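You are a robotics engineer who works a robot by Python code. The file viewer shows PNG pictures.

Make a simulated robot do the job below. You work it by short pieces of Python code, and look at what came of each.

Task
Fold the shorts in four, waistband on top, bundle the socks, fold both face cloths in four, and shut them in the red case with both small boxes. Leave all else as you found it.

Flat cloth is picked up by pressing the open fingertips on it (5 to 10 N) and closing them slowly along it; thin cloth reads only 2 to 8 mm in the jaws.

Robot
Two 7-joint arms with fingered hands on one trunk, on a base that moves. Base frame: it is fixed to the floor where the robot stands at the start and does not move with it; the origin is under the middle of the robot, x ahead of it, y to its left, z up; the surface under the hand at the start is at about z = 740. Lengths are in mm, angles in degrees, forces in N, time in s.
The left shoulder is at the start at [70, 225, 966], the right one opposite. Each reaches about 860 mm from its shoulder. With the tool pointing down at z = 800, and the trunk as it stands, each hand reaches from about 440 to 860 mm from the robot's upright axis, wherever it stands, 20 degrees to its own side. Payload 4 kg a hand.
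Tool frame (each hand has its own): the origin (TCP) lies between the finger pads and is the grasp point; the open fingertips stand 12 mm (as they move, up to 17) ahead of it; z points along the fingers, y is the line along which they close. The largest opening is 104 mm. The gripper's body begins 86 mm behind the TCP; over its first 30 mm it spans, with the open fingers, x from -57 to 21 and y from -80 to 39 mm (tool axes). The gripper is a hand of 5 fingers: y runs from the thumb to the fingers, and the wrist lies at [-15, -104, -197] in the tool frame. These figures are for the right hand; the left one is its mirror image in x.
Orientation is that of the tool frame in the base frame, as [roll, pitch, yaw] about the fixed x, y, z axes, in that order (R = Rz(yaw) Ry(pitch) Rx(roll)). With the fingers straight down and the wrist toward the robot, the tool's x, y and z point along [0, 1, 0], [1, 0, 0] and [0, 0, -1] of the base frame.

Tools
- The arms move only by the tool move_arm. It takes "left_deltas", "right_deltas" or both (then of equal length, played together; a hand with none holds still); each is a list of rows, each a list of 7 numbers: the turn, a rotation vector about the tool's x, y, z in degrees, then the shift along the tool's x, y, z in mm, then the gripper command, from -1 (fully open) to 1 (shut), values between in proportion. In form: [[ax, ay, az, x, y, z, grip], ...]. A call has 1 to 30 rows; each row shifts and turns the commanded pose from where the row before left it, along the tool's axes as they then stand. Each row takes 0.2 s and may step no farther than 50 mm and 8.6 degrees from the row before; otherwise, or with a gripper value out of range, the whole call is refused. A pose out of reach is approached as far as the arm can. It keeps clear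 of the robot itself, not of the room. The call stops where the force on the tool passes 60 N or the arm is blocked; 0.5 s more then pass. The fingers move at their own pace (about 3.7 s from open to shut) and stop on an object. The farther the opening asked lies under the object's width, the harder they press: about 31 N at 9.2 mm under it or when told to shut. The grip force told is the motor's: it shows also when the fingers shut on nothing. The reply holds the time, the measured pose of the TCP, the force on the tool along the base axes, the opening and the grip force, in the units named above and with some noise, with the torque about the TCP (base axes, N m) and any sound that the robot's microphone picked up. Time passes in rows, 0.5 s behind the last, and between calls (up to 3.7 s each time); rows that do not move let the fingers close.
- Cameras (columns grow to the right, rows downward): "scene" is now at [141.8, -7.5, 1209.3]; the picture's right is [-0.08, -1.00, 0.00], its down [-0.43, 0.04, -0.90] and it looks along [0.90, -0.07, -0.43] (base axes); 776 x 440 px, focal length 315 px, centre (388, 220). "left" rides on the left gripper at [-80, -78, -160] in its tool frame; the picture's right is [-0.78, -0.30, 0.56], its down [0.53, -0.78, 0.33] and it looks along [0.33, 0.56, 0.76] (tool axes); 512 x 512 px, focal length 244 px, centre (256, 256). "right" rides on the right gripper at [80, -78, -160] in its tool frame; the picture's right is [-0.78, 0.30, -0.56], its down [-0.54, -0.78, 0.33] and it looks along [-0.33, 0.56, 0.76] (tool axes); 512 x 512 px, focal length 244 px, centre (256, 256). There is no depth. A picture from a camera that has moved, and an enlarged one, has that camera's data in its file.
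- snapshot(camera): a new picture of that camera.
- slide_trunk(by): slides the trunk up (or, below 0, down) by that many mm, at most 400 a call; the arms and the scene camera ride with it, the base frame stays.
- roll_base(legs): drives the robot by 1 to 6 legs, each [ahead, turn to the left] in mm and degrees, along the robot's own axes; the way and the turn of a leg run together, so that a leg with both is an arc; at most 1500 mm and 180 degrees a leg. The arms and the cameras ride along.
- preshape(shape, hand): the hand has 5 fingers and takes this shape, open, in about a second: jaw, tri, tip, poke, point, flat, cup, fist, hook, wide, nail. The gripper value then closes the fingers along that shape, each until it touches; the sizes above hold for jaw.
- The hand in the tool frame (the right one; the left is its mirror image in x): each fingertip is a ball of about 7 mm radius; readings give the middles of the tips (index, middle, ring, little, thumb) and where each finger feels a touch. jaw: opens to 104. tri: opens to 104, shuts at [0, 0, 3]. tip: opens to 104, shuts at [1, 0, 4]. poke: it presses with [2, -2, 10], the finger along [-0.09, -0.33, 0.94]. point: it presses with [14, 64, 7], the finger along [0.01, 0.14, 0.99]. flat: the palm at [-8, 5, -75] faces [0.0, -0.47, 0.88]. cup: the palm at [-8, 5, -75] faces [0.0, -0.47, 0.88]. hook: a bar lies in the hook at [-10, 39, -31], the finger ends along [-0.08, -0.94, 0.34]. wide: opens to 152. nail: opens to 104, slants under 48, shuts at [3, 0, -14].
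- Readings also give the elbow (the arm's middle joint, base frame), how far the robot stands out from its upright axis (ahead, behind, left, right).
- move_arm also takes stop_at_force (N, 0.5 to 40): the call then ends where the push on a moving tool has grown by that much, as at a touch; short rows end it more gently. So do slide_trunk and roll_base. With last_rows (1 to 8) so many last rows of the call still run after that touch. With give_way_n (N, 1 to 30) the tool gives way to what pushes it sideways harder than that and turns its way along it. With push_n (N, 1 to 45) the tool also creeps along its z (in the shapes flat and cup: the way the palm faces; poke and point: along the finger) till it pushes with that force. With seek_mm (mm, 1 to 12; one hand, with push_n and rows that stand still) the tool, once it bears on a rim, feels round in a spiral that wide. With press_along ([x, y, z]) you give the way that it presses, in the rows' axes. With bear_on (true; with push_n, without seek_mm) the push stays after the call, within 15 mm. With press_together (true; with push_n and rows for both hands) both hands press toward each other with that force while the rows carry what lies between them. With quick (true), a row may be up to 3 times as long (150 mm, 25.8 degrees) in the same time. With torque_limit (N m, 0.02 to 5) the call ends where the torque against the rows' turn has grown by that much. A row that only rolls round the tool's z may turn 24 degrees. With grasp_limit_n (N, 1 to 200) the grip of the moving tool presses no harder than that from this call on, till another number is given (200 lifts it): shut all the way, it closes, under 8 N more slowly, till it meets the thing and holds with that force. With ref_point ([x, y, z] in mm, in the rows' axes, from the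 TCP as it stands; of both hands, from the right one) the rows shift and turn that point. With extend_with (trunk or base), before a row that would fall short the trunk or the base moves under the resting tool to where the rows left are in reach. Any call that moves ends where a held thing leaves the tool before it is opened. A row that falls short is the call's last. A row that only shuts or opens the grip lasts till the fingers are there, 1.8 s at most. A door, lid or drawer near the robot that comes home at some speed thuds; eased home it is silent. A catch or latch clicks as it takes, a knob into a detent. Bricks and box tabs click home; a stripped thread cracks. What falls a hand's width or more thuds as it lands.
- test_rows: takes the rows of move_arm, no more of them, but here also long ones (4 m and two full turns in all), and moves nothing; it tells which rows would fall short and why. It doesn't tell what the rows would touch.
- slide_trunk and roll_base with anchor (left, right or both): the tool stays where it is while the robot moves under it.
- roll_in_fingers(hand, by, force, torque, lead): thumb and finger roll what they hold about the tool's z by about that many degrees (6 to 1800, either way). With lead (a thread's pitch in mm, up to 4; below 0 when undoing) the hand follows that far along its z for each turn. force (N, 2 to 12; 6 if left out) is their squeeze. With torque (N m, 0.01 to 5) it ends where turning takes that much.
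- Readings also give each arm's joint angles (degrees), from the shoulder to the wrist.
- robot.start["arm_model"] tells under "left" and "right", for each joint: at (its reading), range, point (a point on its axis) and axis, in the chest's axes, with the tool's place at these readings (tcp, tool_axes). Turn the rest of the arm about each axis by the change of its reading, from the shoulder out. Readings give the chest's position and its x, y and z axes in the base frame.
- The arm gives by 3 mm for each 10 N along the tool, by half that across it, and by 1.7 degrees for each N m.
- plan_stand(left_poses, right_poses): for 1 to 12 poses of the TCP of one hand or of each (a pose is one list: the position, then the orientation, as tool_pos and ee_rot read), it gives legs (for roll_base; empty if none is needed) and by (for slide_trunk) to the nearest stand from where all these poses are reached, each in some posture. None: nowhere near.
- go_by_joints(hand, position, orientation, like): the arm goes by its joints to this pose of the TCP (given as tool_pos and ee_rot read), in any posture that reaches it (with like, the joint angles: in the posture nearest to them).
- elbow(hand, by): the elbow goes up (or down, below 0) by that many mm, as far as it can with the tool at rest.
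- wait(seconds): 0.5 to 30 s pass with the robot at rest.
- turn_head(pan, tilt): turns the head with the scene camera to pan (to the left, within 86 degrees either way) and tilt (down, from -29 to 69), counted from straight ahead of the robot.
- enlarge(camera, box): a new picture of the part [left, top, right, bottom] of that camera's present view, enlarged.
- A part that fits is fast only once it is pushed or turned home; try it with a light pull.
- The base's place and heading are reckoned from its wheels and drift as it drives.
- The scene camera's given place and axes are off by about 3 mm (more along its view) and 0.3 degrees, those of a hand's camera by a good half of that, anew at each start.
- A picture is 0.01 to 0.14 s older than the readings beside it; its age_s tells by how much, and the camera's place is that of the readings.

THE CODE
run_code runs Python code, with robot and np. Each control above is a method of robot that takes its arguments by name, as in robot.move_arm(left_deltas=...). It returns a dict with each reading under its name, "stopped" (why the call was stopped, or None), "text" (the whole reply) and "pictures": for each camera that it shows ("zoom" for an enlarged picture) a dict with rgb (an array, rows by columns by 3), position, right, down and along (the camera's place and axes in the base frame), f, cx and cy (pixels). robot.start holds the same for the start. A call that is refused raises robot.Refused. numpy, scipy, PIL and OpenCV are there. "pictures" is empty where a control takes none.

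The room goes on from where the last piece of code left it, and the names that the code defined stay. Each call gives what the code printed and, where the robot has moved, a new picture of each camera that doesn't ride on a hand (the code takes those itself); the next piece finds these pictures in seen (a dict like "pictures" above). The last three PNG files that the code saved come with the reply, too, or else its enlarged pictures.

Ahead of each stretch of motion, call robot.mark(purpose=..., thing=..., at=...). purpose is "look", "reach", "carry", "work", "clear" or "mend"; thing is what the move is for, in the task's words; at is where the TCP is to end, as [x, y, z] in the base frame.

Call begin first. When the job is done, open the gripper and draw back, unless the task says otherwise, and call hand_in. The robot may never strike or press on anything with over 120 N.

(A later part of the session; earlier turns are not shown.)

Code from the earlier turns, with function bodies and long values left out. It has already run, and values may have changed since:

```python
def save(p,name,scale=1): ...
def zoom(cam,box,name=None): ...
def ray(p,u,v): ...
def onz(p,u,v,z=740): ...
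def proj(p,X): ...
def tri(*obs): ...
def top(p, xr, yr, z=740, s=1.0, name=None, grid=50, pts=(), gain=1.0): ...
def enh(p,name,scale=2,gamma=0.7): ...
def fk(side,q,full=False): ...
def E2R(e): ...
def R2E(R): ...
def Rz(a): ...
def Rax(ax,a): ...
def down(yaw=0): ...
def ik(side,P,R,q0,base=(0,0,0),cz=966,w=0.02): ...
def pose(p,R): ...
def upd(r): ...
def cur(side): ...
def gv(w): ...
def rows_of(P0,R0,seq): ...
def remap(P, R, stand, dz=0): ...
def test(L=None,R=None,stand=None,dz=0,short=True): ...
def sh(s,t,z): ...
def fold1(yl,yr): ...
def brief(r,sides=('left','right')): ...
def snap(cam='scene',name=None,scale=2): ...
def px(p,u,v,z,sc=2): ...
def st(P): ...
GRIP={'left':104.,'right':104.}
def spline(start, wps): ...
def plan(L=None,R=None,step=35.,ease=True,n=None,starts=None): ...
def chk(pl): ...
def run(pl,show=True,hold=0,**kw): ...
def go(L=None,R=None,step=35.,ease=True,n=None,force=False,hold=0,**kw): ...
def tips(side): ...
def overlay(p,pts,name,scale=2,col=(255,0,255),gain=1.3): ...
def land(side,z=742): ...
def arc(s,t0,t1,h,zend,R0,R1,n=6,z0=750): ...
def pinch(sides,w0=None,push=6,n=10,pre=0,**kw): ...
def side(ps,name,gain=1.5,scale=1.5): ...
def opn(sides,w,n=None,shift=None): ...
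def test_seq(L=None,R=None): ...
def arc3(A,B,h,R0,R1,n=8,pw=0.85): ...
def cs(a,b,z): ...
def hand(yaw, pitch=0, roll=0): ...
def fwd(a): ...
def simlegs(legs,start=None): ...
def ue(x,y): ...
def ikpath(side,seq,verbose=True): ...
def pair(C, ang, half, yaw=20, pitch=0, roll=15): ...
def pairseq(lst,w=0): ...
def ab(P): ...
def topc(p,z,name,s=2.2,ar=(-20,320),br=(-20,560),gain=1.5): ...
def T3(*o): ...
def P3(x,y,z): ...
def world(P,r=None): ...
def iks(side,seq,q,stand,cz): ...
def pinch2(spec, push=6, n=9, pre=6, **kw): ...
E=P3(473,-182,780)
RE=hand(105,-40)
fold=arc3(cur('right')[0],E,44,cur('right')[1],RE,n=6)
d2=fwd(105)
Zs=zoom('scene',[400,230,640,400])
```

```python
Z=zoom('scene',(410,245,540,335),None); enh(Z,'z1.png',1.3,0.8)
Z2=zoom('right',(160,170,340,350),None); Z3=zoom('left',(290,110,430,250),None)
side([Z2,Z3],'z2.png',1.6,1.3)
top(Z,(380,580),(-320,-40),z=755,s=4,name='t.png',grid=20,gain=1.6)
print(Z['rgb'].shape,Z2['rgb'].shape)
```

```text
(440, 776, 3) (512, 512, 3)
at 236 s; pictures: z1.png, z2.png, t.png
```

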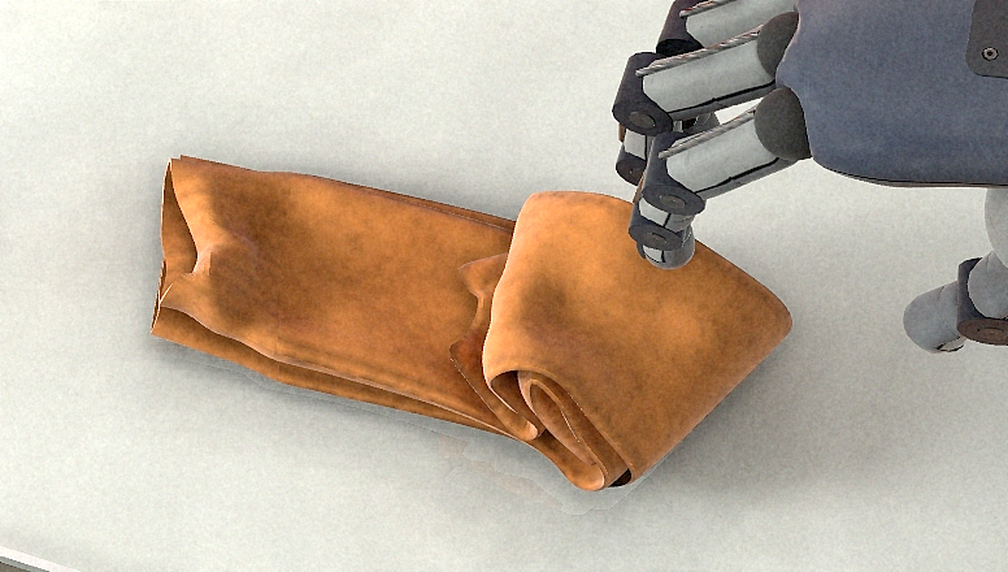

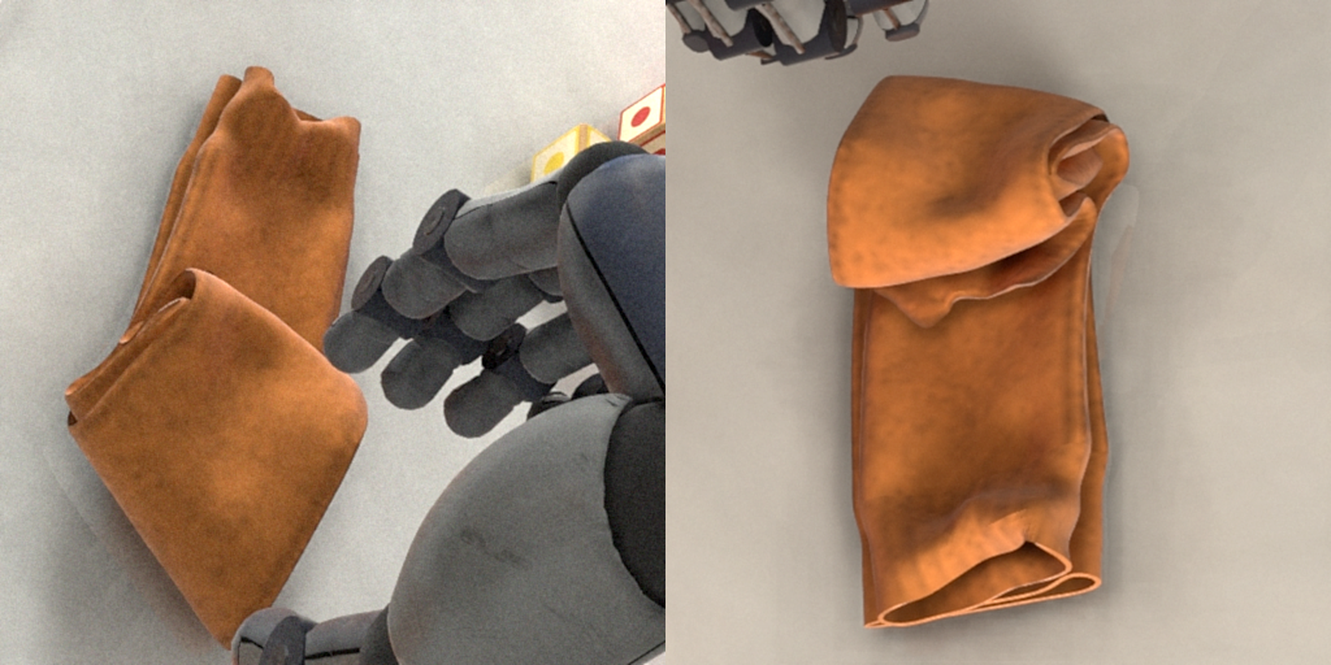

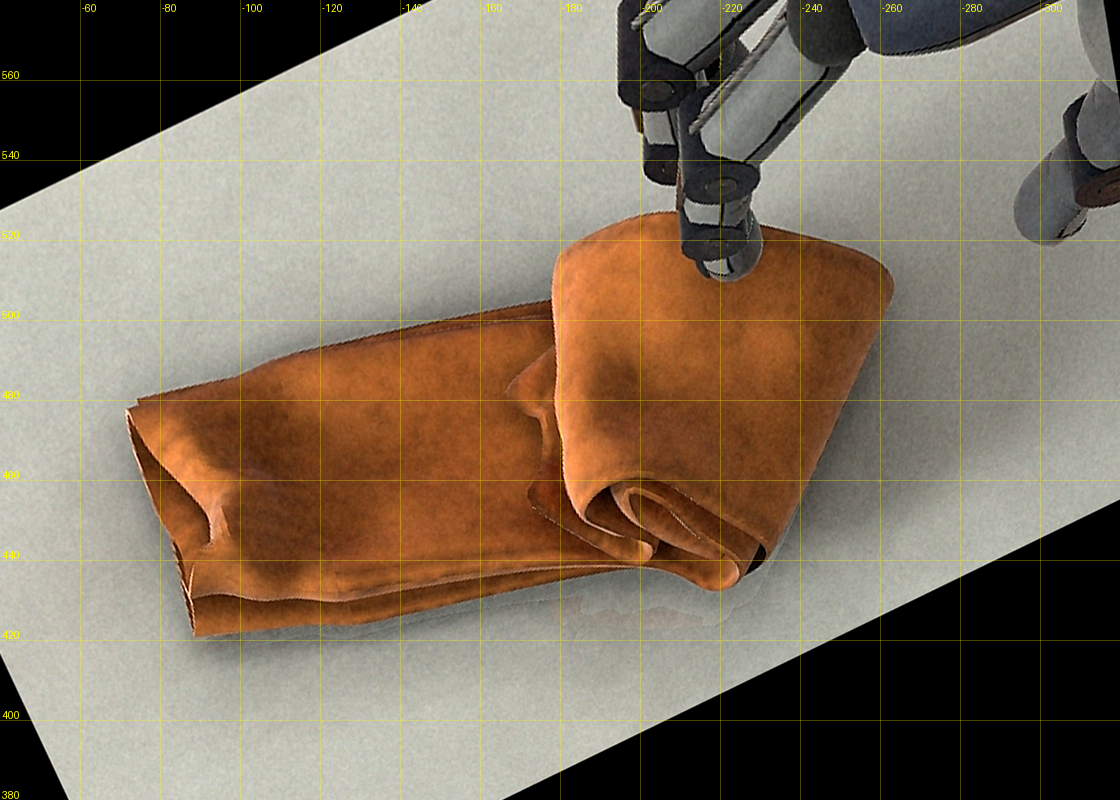

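```python
Rg=hand(72,7,0)
G=np.array([477.,-230,768])
A=np.array([479.,-226,760]);B=np.array([457.,-112,775])
print(test(R=[(G,Rg)]+[(p,r_) for p,r_,_ in arc3(A,B,52,Rg,hand(116,-38,0),6)]))
robot.mark(purpose='reach',thing='socks',at=G.tolist())
r=go(R=[(G+[2,-3,28],hand(76,6,0),46),(G,Rg,46)],step=25)
print(land('right').round())
Z=zoom('scene',(410,245,540,335),None); enh(Z,'z1.png',1.3,0.8)
Z2=zoom('right',(150,200,330,400),None); Z3=zoom('left',(290,90,430,230),None)
side([Z2,Z3],'z2.png',1.6,1.3)
```

```text
every row is in reach
t 238.1 stopped: None base [75.1, -174.8, 11.1] chest z 1139.2
  right pos [477.4, -229.7, 767.6] rot [173.2, -0.1, 162.1] F [-0.1, -0.2, 1.3] w 46.3 gf 0.0 elbow [368.0, -641.0, 1038.0] q [50.6, 64.3, -85.5, 126.4, 51.6, -32.1, 8.1]
  > right joints allow a turn about the tool's z of: [100.0, -240.0]
[[ 481. -199.  742.]
 [ 497. -204.  742.]
 [ 514. -209.  742.]
 [ 527. -214.  742.]
 [ 468. -257.  742.]]
at 238 s; pictures: scene, z1.png, z2.png
```

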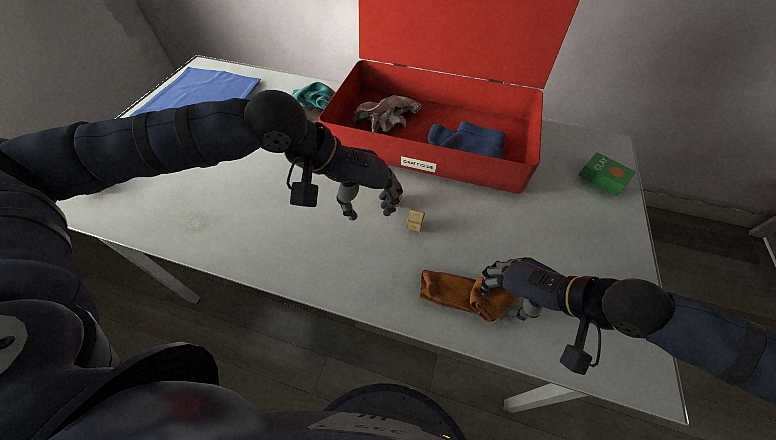

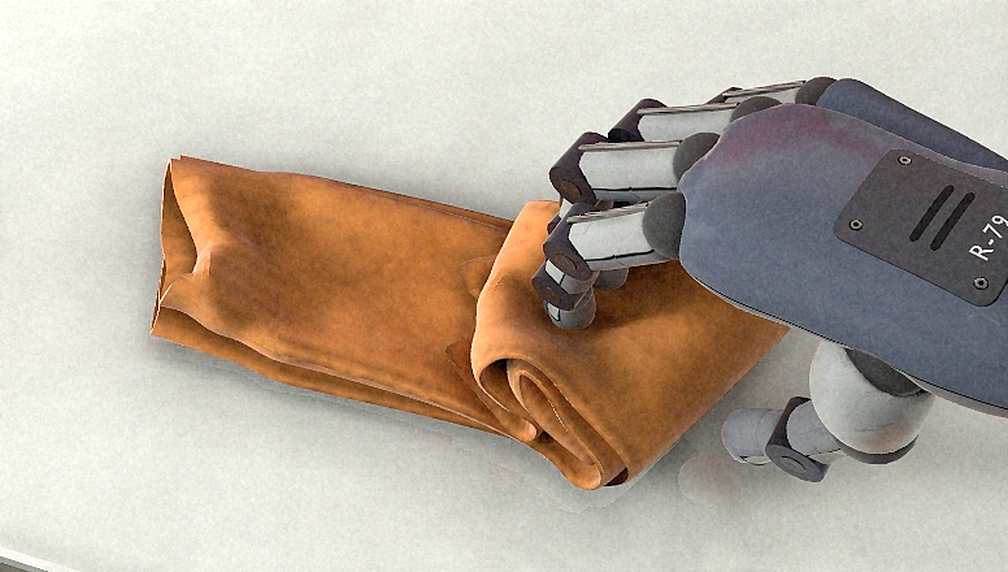

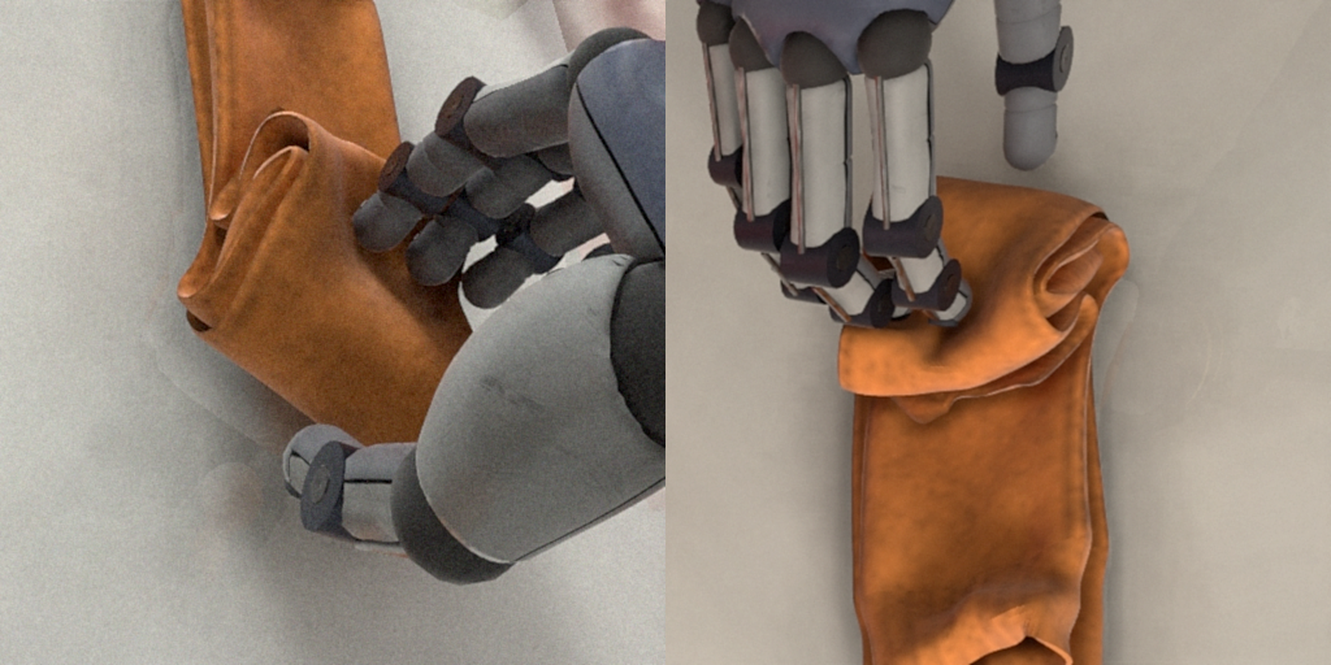

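```python
robot.mark(purpose='work',thing='socks',at=[480,-220,755])
r=pinch2({'right':10},n=8,pre=6)
print(tips('right').round())
Z=zoom('scene',(410,245,540,335),None); enh(Z,'z1.png',1.3,0.8)
Z2=zoom('right',(150,200,330,400),None); Z3=zoom('left',(290,90,430,230),None)
side([Z2,Z3],'z2.png',1.6,1.3)
top(Z,(380,580),(-320,-40),z=750,s=4,name='t.png',grid=20,gain=1.6)
```

```text
t 241.8 stopped: None base [75.1, -174.8, 11.1] chest z 1139.2
  right pos [480.6, -219.1, 762.0] rot [172.9, 0.1, 162.2] F [-0.1, -0.2, 6.8] w 4.4 gf 14.7 elbow [374.0, -633.0, 1029.0] q [49.8, 62.0, -85.0, 124.9, 49.9, -32.5, 9.2]
  > left_mean force: [-0.21, -0.87, -0.94]
  > right_mean force: [0.13, -0.6, 6.5]
  > right joints allow a turn about the tool's z of: [100.0, -240.0]
[[ 478. -207.  759.]
 [ 492. -216.  758.]
 [ 507. -228.  762.]
 [ 521. -232.  774.]
 [ 476. -233.  757.]]
at 242 s; pictures: scene, z1.png, z2.png, t.png
```

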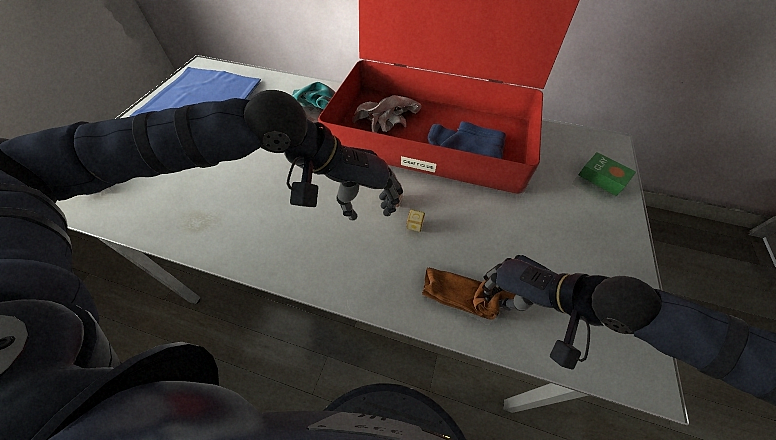

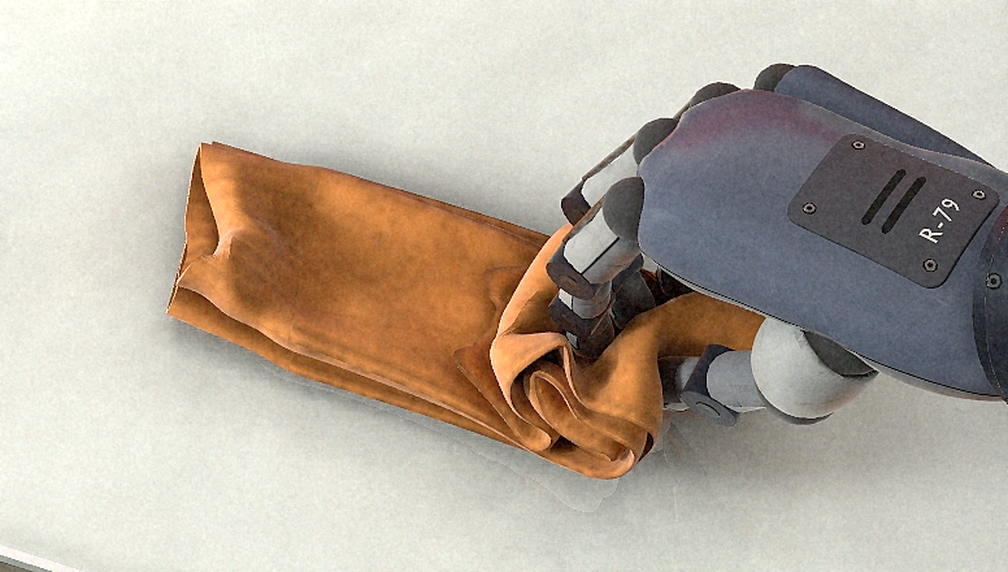

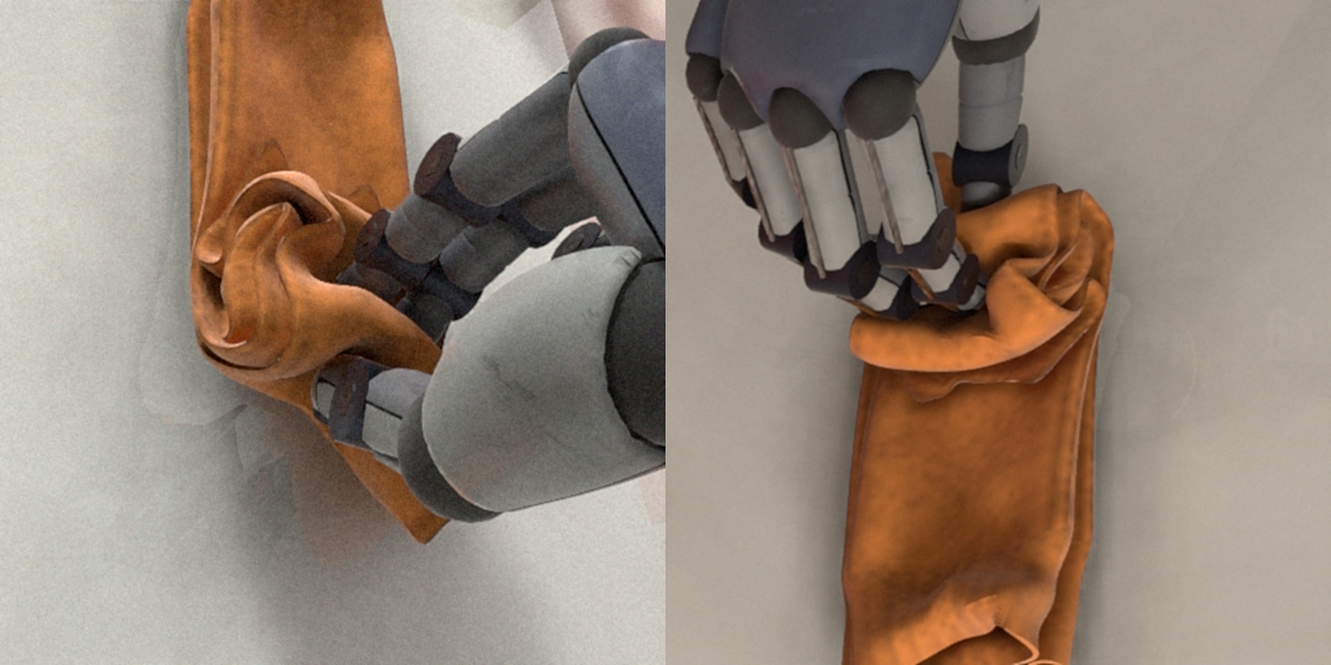

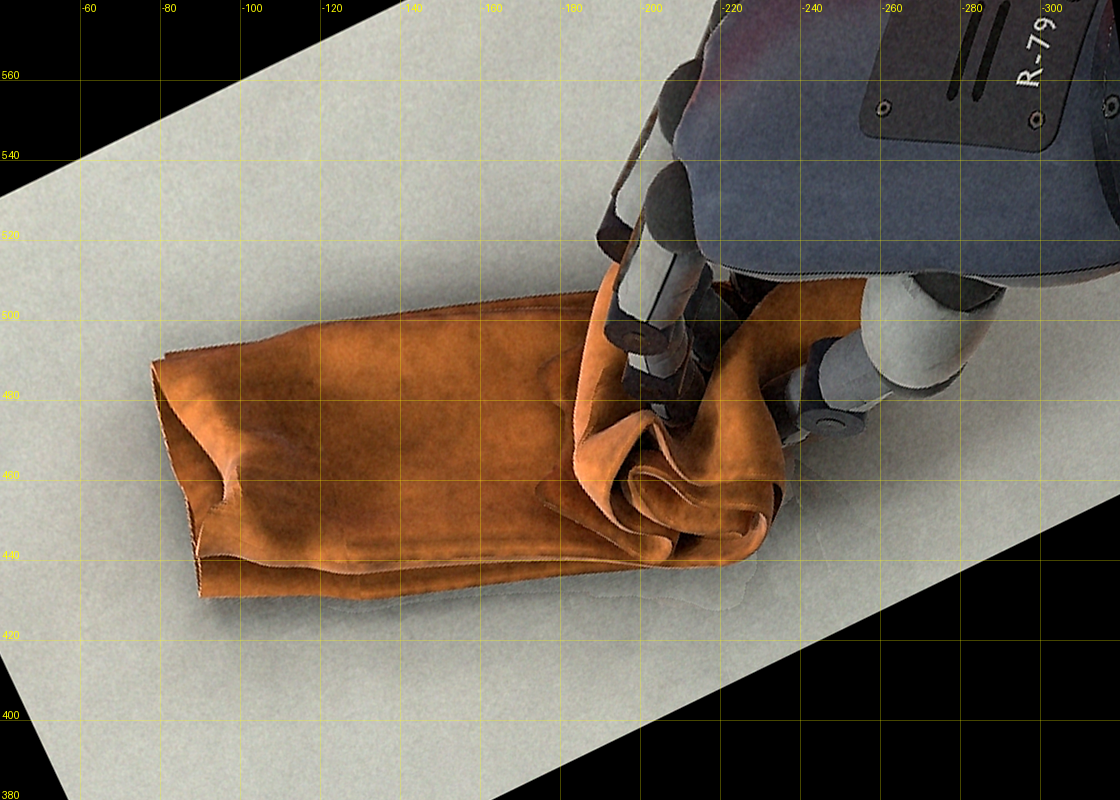

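```python
A=cur('right')[0]; B=np.array([466.,-118,774])
robot.mark(purpose='work',thing='socks',at=B.tolist())
r=go(R=arc3(A,B,44,cur('right')[1],hand(108,-38,0),6),step=16,hold=1)
print(tips('right').round())
Z=zoom('scene',(400,235,530,325),None); enh(Z,'z1.png',1.3,0.8)
Z2=zoom('right',(150,200,330,400),None); Z3=zoom('left',(290,110,430,250),None)
side([Z2,Z3],'z2.png',1.6,1.3)
top(Z,(380,580),(-260,-20),z=750,s=4,name='t.png',grid=20,gain=1.6)
```

```text
t 247.2 stopped: None base [75.1, -174.8, 11.1] chest z 1138.9
  right pos [466.0, -118.5, 771.1] rot [-141.9, -0.2, -162.0] F [-0.5, -2.0, 0.1] w 0.0 gf 16.1 elbow [504.0, -381.0, 1039.0] q [72.5, 13.9, -97.2, 100.8, 71.0, -83.4, -7.7]
  > right joints allow a turn about the tool's z of: [120.0, -30.0]
[[ 460. -116.  763.]
 [ 477. -115.  765.]
 [ 493. -111.  771.]
 [ 502.  -97.  779.]
 [ 468. -131.  776.]]
at 248 s; pictures: scene, z1.png, z2.png, t.png
```

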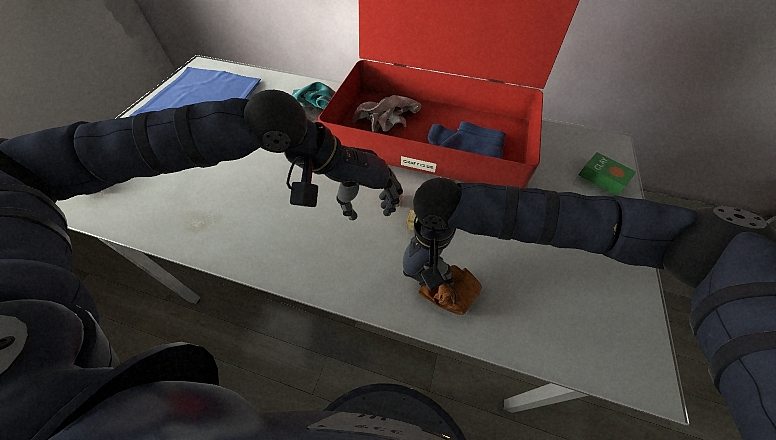

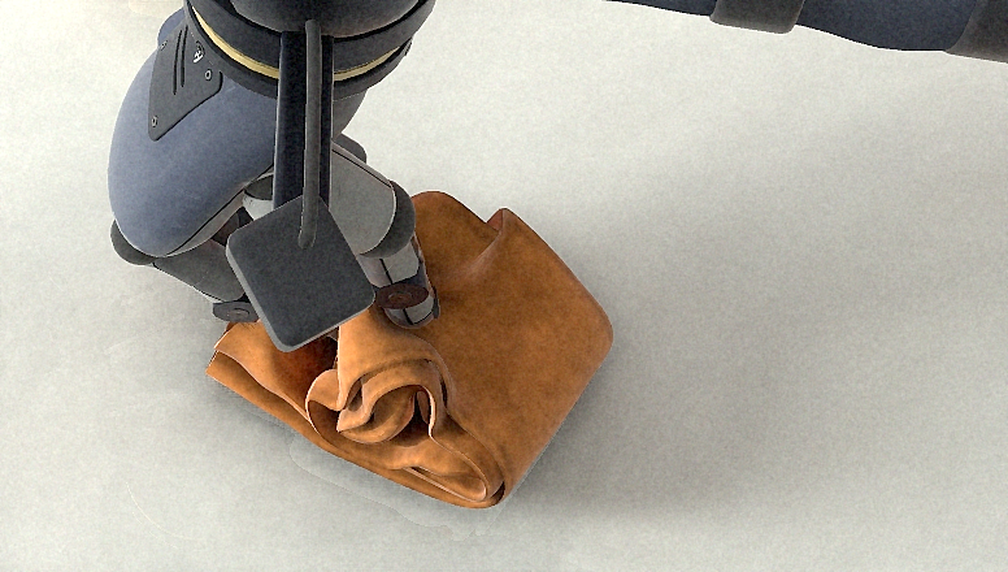

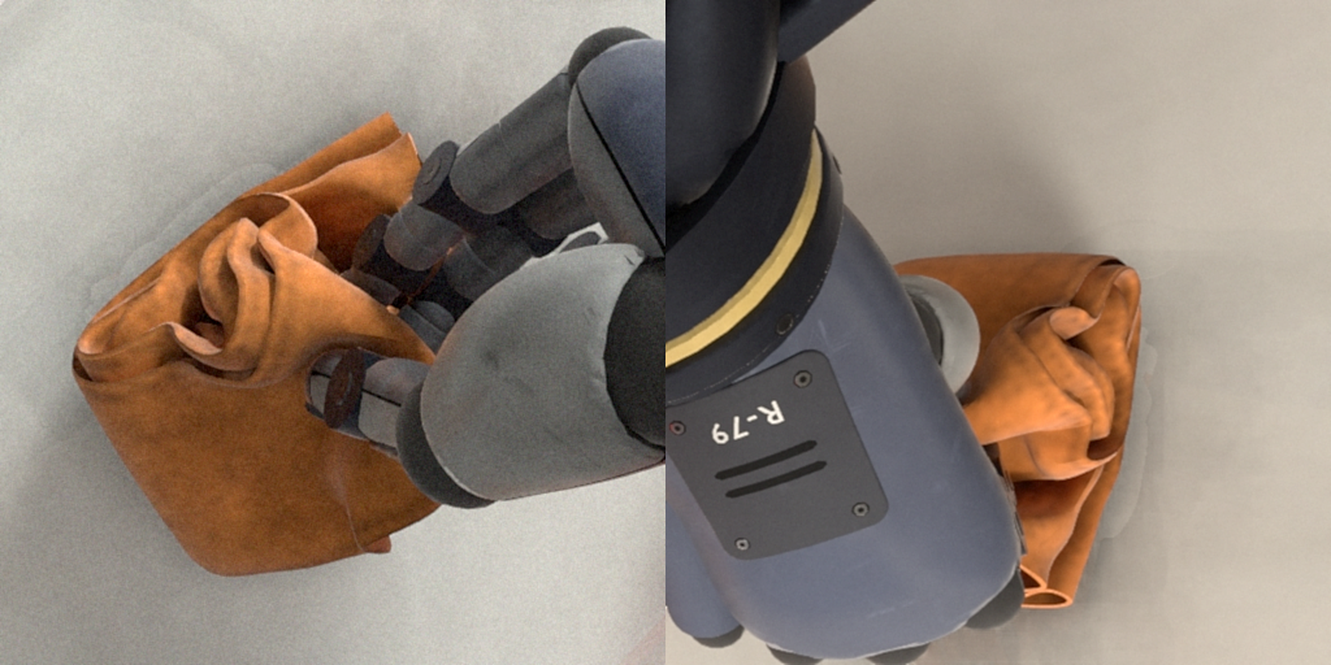

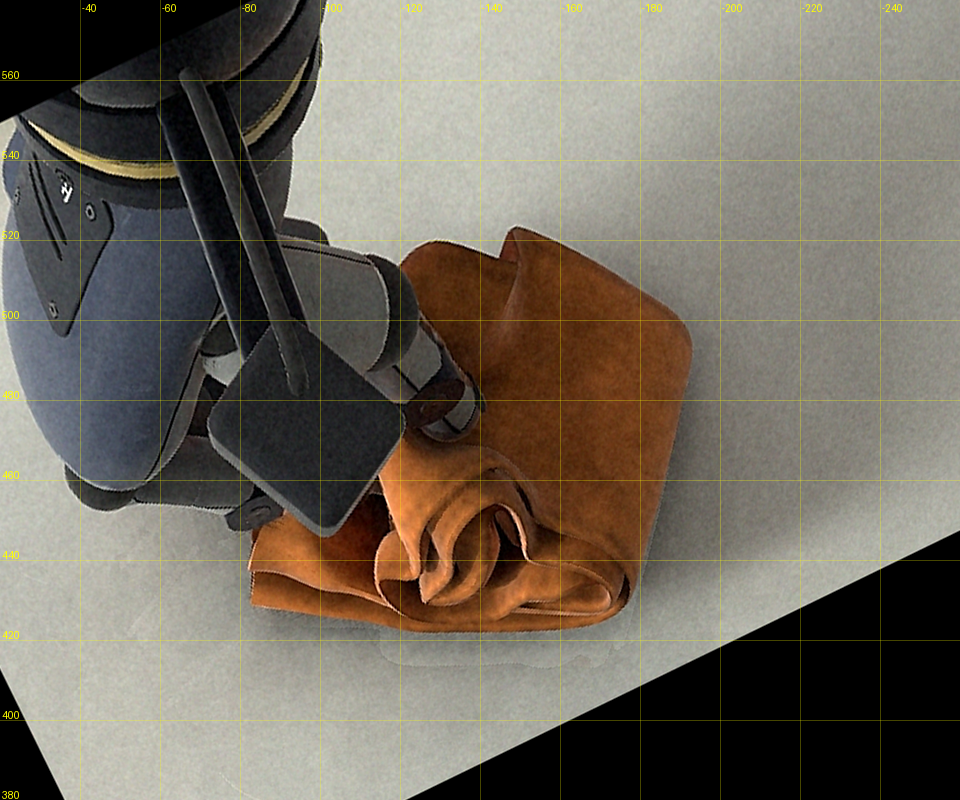

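```python
P,R=cur('right')
robot.mark(purpose='work',thing='socks',at=[462,-93,771])
R1=hand(112,-41,0)
r=go(R=[(np.array([464.,-105,775]),hand(110,-40,0),0),(np.array([461.,-92,771]),R1,0)],step=10)
robot.mark(purpose='clear',thing='socks',at=[462,-100,835])
opn(['right'],26)
P,R=cur('right')
r=go(R=[(P+[-5,16,14],R1,30),(P+[-6,20,42],hand(108,-28,0),50),(np.array([466.,-105,842]),hand(98,-6,0),80)],step=22)
Z=zoom('scene',(400,235,530,325),None); enh(Z,'z1.png',1.3,0.8)
Z2=zoom('right',(130,200,330,400),None); Z3=zoom('left',(290,130,430,270),None)
side([Z2,Z3],'z2.png',1.6,1.3)
top(Z,(380,580),(-260,-20),z=752,s=4,name='t.png',grid=20,gain=1.6)
```

```text
t 249.4 stopped: None base [75.1, -174.8, 11.1] chest z 1138.9
  right pos [461.4, -92.4, 770.7] rot [-138.9, 0.2, -157.8] F [0.8, -1.7, -1.8] w 0.0 gf 16.0 elbow [502.0, -343.0, 1039.0] q [72.8, 7.2, -98.3, 95.9, 71.0, -85.8, -9.8]
  > right joints allow a turn about the tool's z of: [110.0, 0.0]
NOT RUN 13 right hand would fall short: row 2 (row 2: the arm would meet the other arm; short by 6.0 mm and 0.0 degrees; another posture of the arm reaches the last pose; with extend_with the robot looks for a place from which the rows are in reach)
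at 251 s; pictures: scene, z1.png, z2.png, t.png
```

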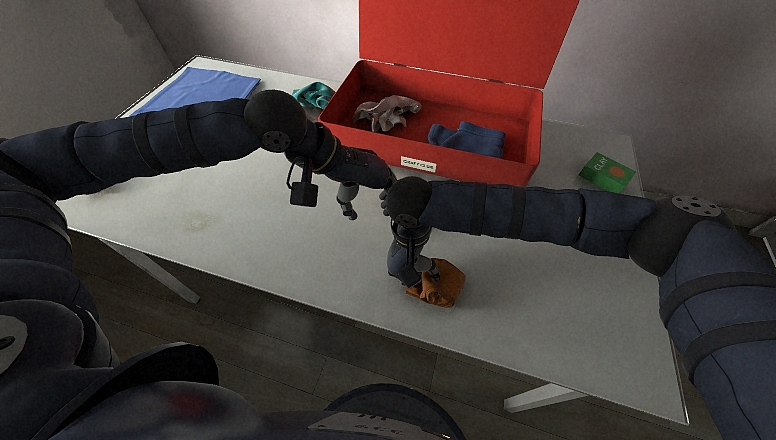

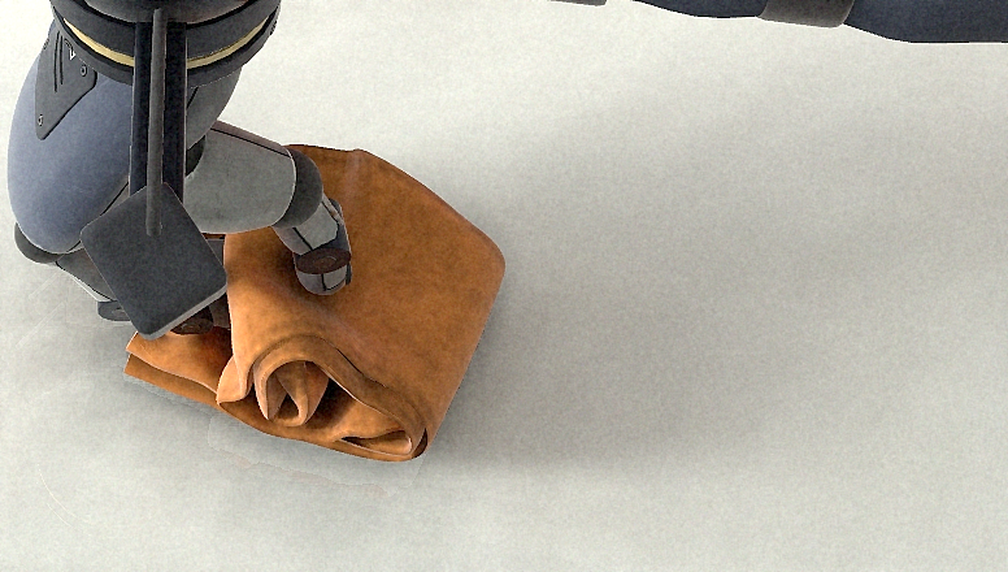

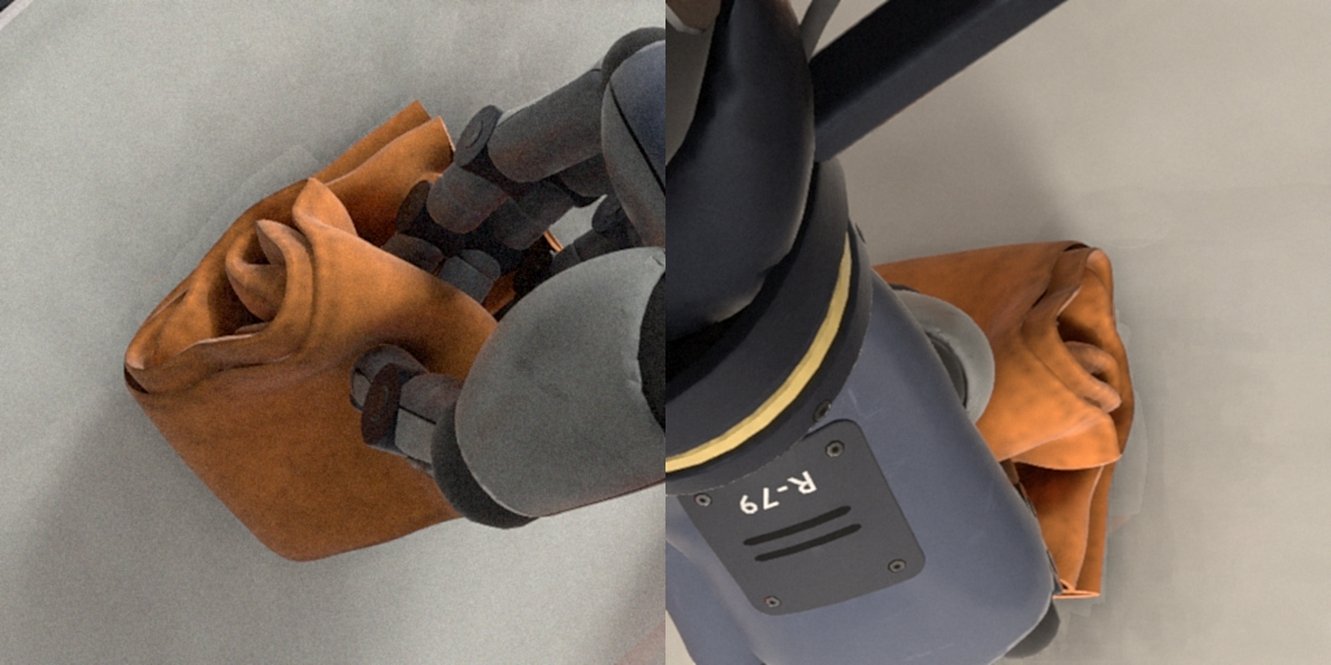

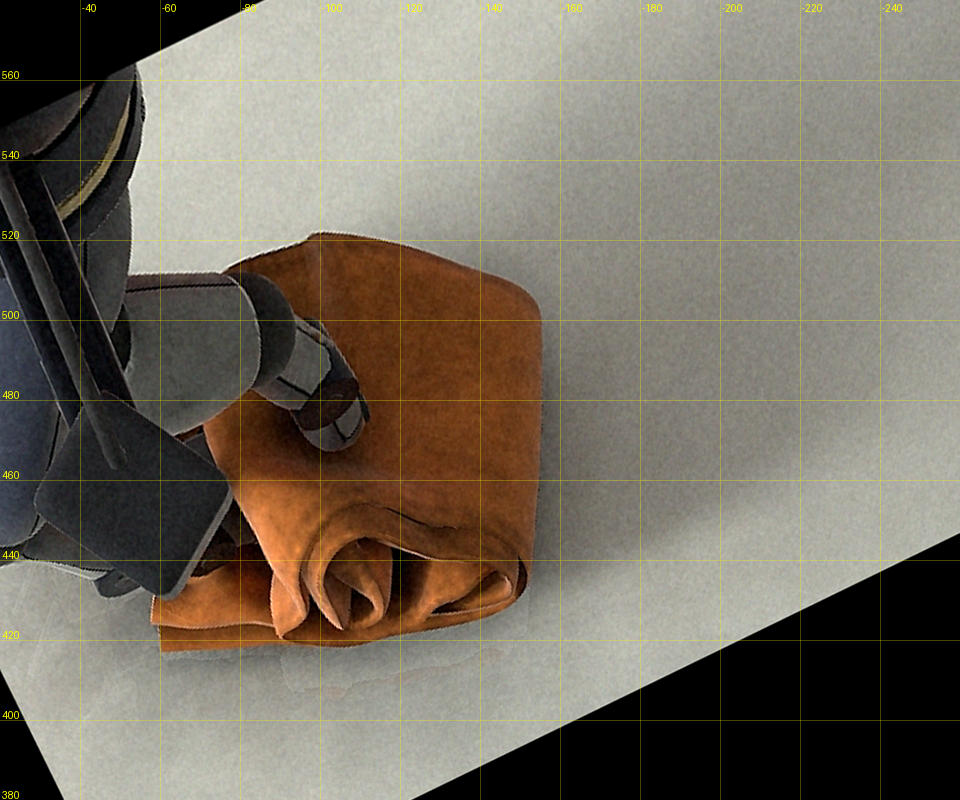

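```python
P,R=cur('right'); Pl,Rl=cur('left')
Lw=[(Pl+[-8,60,4],hand(-42,0,0),44),(Pl+[-18,115,6],hand(-33,0,0),44),(np.array([440.,215,905]),hand(-22,0,0),44)]
Rw=[(P+[-3,10,13],R,30),(P+[-4,14,40],hand(108,-28,0),50),(np.array([466.,-105,835]),hand(96,-4,0),96)]
robot.mark(purpose='clear',thing='socks',at=[466,-105,835])
r=go(L=Lw,R=Rw,step=25)
Z=zoom('scene',(385,230,515,320),None); enh(Z,'z1.png',1.3,0.8)
Z2=zoom('right',(130,200,330,400),None); Z3=snap('left')
side([Z2,Z3],'z2.png',1.6,1.3)
top(Z,(380,580),(-230,10),z=752,s=4,name='t.png',grid=20,gain=1.6)
```

```text
t 254.6 stopped: None base [75.1, -174.8, 11.1] chest z 1139.3
  left pos [439.5, 214.1, 905.5] rot [-179.9, 0.0, 68.2] F [1.7, -1.5, -0.9] w 42.9 gf 0.0 elbow [64.0, 388.0, 1134.0] q [61.5, 89.1, -68.7, 126.9, 81.2, -47.7, 6.9]
  right pos [466.2, -105.2, 834.1] rot [-175.8, 0.2, -173.9] F [-0.8, -0.2, -0.2] w 94.6 gf 0.0 elbow [475.0, -503.0, 1024.0] q [65.2, 35.1, -81.0, 117.0, 72.7, -61.4, -6.3]
  > left joints allow a turn about the tool's z of: [190.0, -140.0]
  > right joints allow a turn about the tool's z of: [150.0, -180.0]
at 255 s; pictures: scene, z1.png, z2.png, t.png
```

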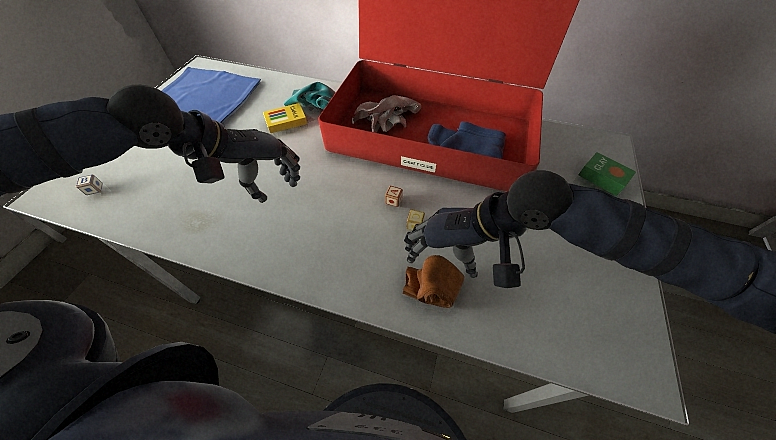

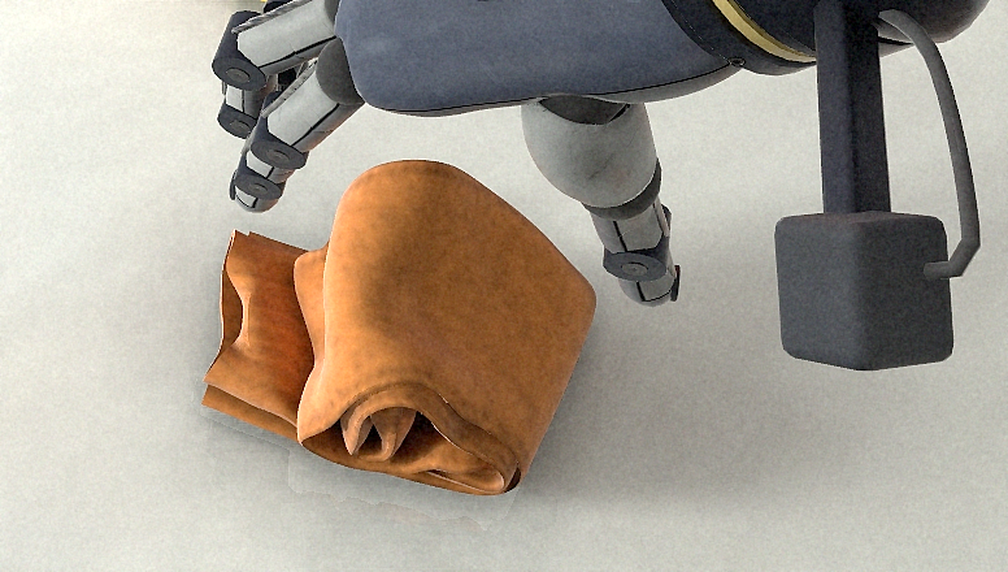

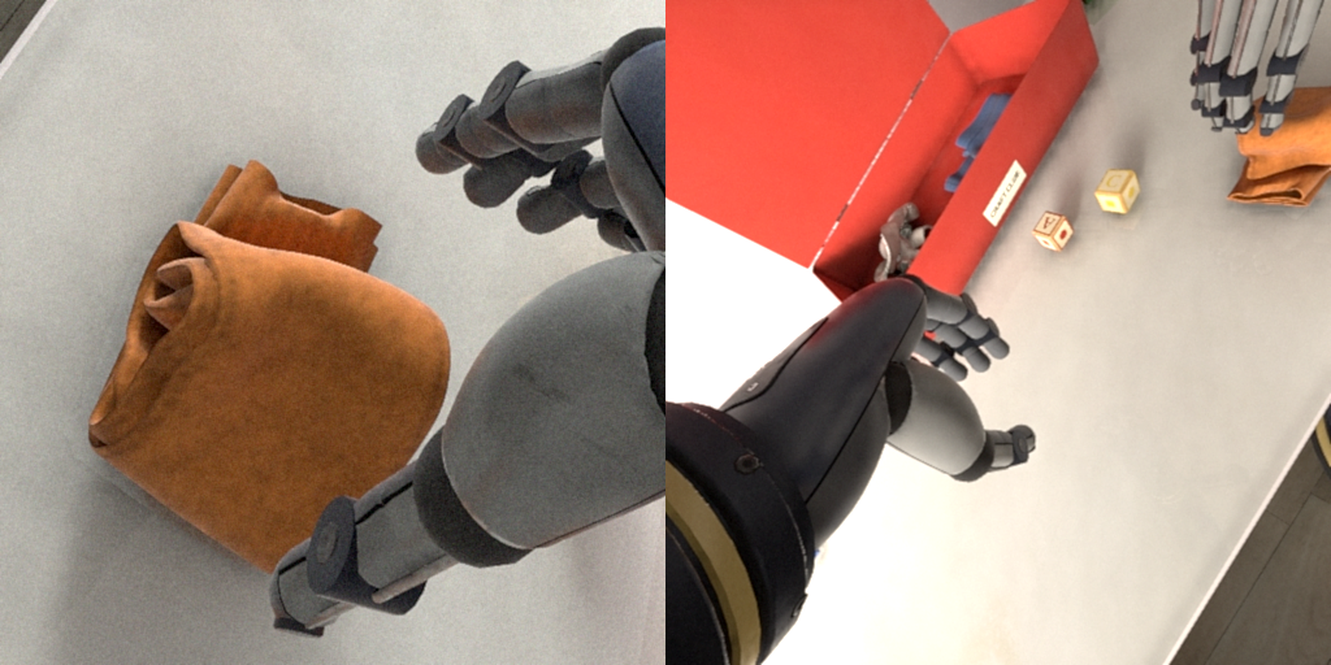

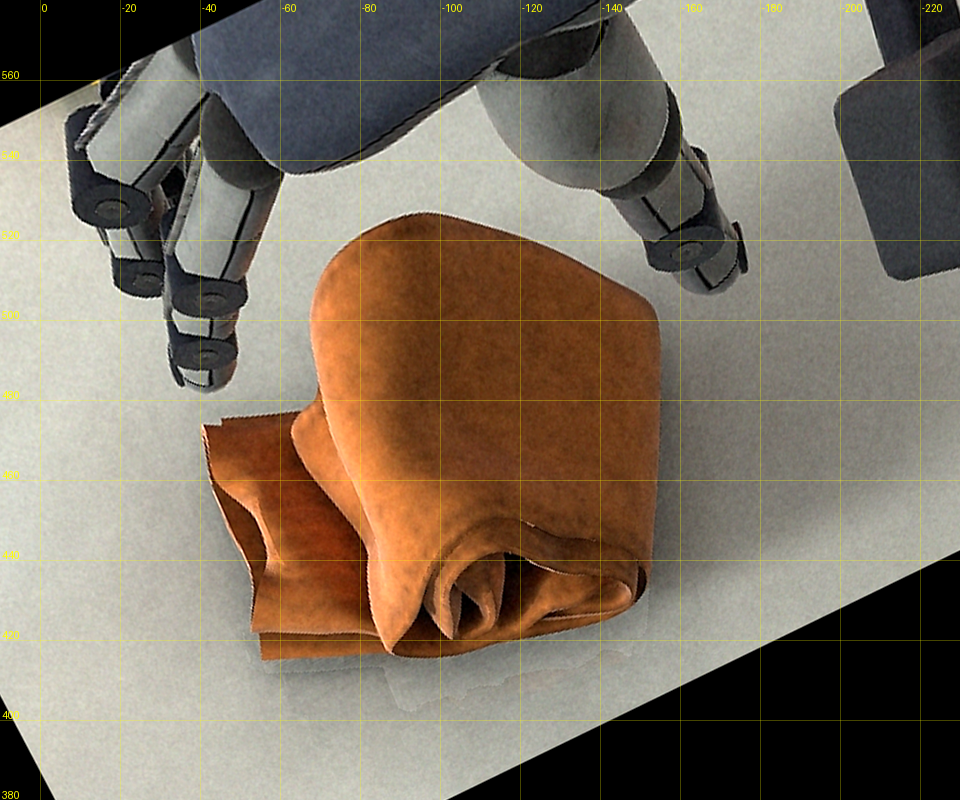

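```python
Rg=hand(100,0,0); G=np.array([456.,-101,758])
robot.mark(purpose='reach',thing='socks',at=G.tolist())
r=go(R=[(G+[1,-1,35],Rg,104),(G,Rg,104)],step=22)
print(tips('right').round())
Z=zoom('scene',(385,230,515,320),None); enh(Z,'z1.png',1.3,0.8)
Z2=zoom('right',(110,200,340,430),None); Z3=zoom('left',(370,10,512,150))
side([Z2,Z3],'z2.png',1.3,1.3)
```

```text
t 256.3 stopped: None base [75.1, -174.8, 11.1] chest z 1139.3
  right pos [455.0, -100.5, 757.7] rot [179.9, -0.1, -170.1] F [-0.5, -0.7, -0.4] w 98.8 gf 0.0 elbow [452.0, -508.0, 983.0] q [55.8, 35.3, -84.3, 111.2, 69.6, -50.9, -17.5]
  > right joints allow a turn about the tool's z of: [110.0, -180.0]
[[ 439.  -44.  755.]
 [ 456.  -40.  755.]
 [ 472.  -37.  757.]
 [ 489.  -37.  776.]
 [ 466. -159.  755.]]
at 256 s; pictures: scene, z1.png, z2.png
```

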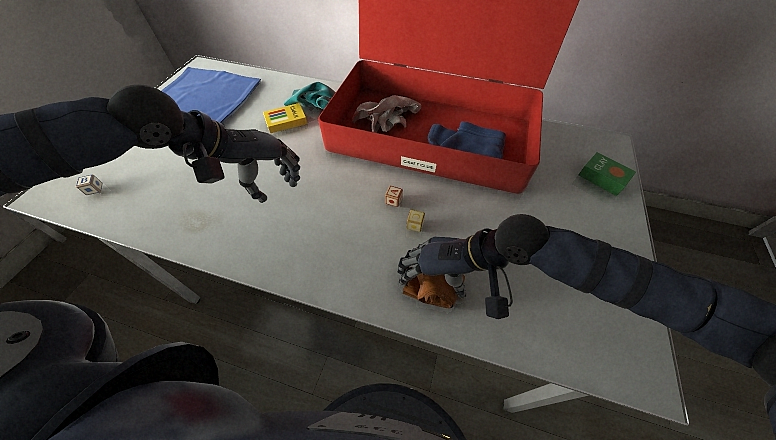

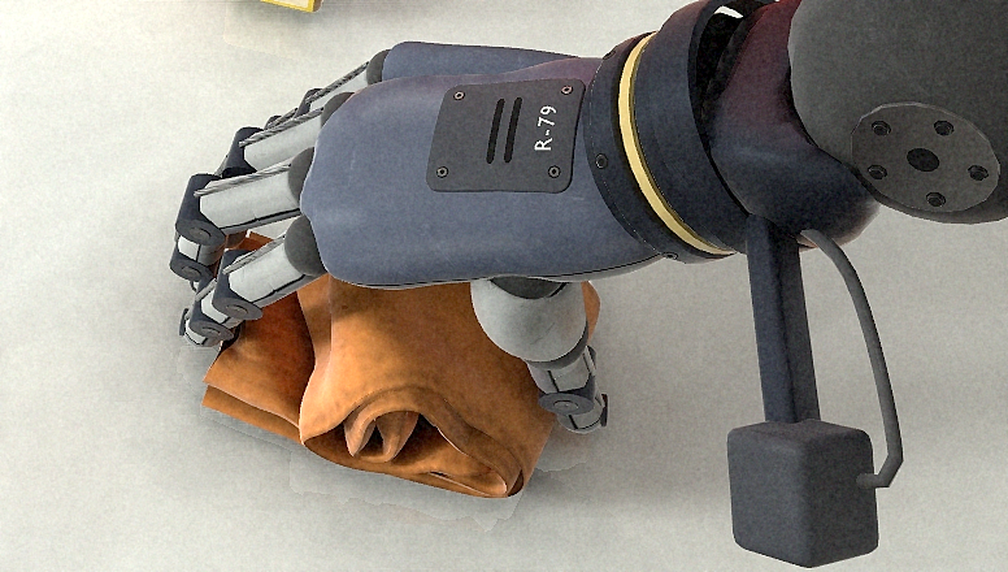

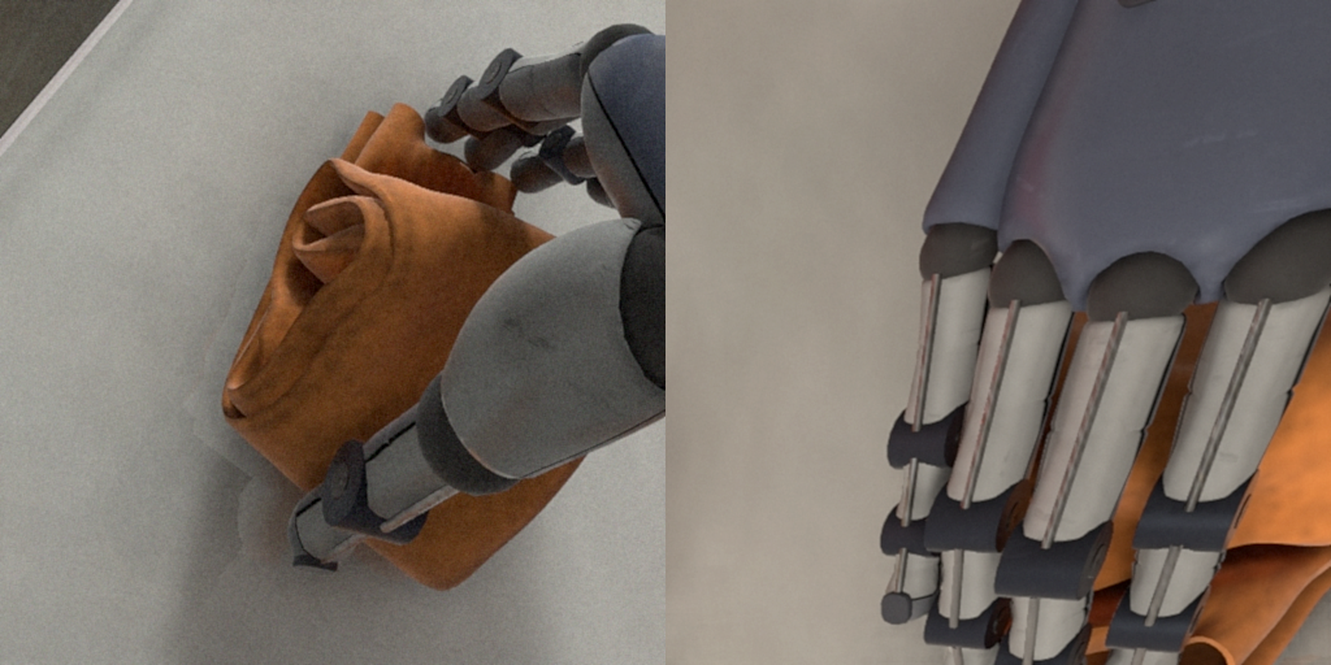

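```python
robot.mark(purpose='reach',thing='socks',at=[455,-101,752])
rows=[[0,0,0,0,0,0,-1.0]]*3+[[0,0,0,0,0,0,gv(x)] for x in np.linspace(104,18,14)[1:]]+[[0,0,0,0,0,0,gv(18)]]*2
r=robot.move_arm(right_deltas=rows,push_n=4); GRIP['right']=18; brief(r,('right',)); print(r['right_fingertips'])
Z=zoom('scene',(385,230,515,320),None); enh(Z,'z1.png',1.3,0.8)
Z2=zoom('right',(110,200,340,430),None); Z3=zoom('left',(370,10,512,180))
side([Z2,Z3],'z2.png',1.3,1.3)
ZG=zoom('scene',(540,125,670,215),None); enh(ZG,'z3.png',1.5,0.8)
```

```text
t 259.1 stopped: stopped in row 8 (right hand): the held thing left the tool; the commanded pose is now the measured one base [75.1, -174.8, 11.1] chest z 1139.3
  right pos [455.1, -100.8, 751.7] rot [179.8, -0.1, -170.1] F [-0.4, -0.3, 0.7] w 73.1 gf 0.2 elbow [450.0, -508.0, 981.0] q [55.2, 35.3, -84.5, 110.6, 69.2, -50.2, -18.1]
  > left_mean force: [1.76, -1.75, -1.06]
  > right_mean force: [-0.37, -1.11, 2.57]
  > right_touch: [-, [-9.3, 42.3, 12.6], -, -, -]
  > right joints allow a turn about the tool's z of: [110.0, -180.0]
  > stopped in row 8 (right hand): the held thing left the tool; the commanded pose is now the measured one
[[6.1, 46.0, 4.5], [-11.6, 42.0, 3.7], [-27.7, 43.7, 0.6], [-42.3, 41.1, -12.4], [0.2, -47.9, 2.6]]
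at 260 s; pictures: scene, z1.png, z2.png, z3.png
```

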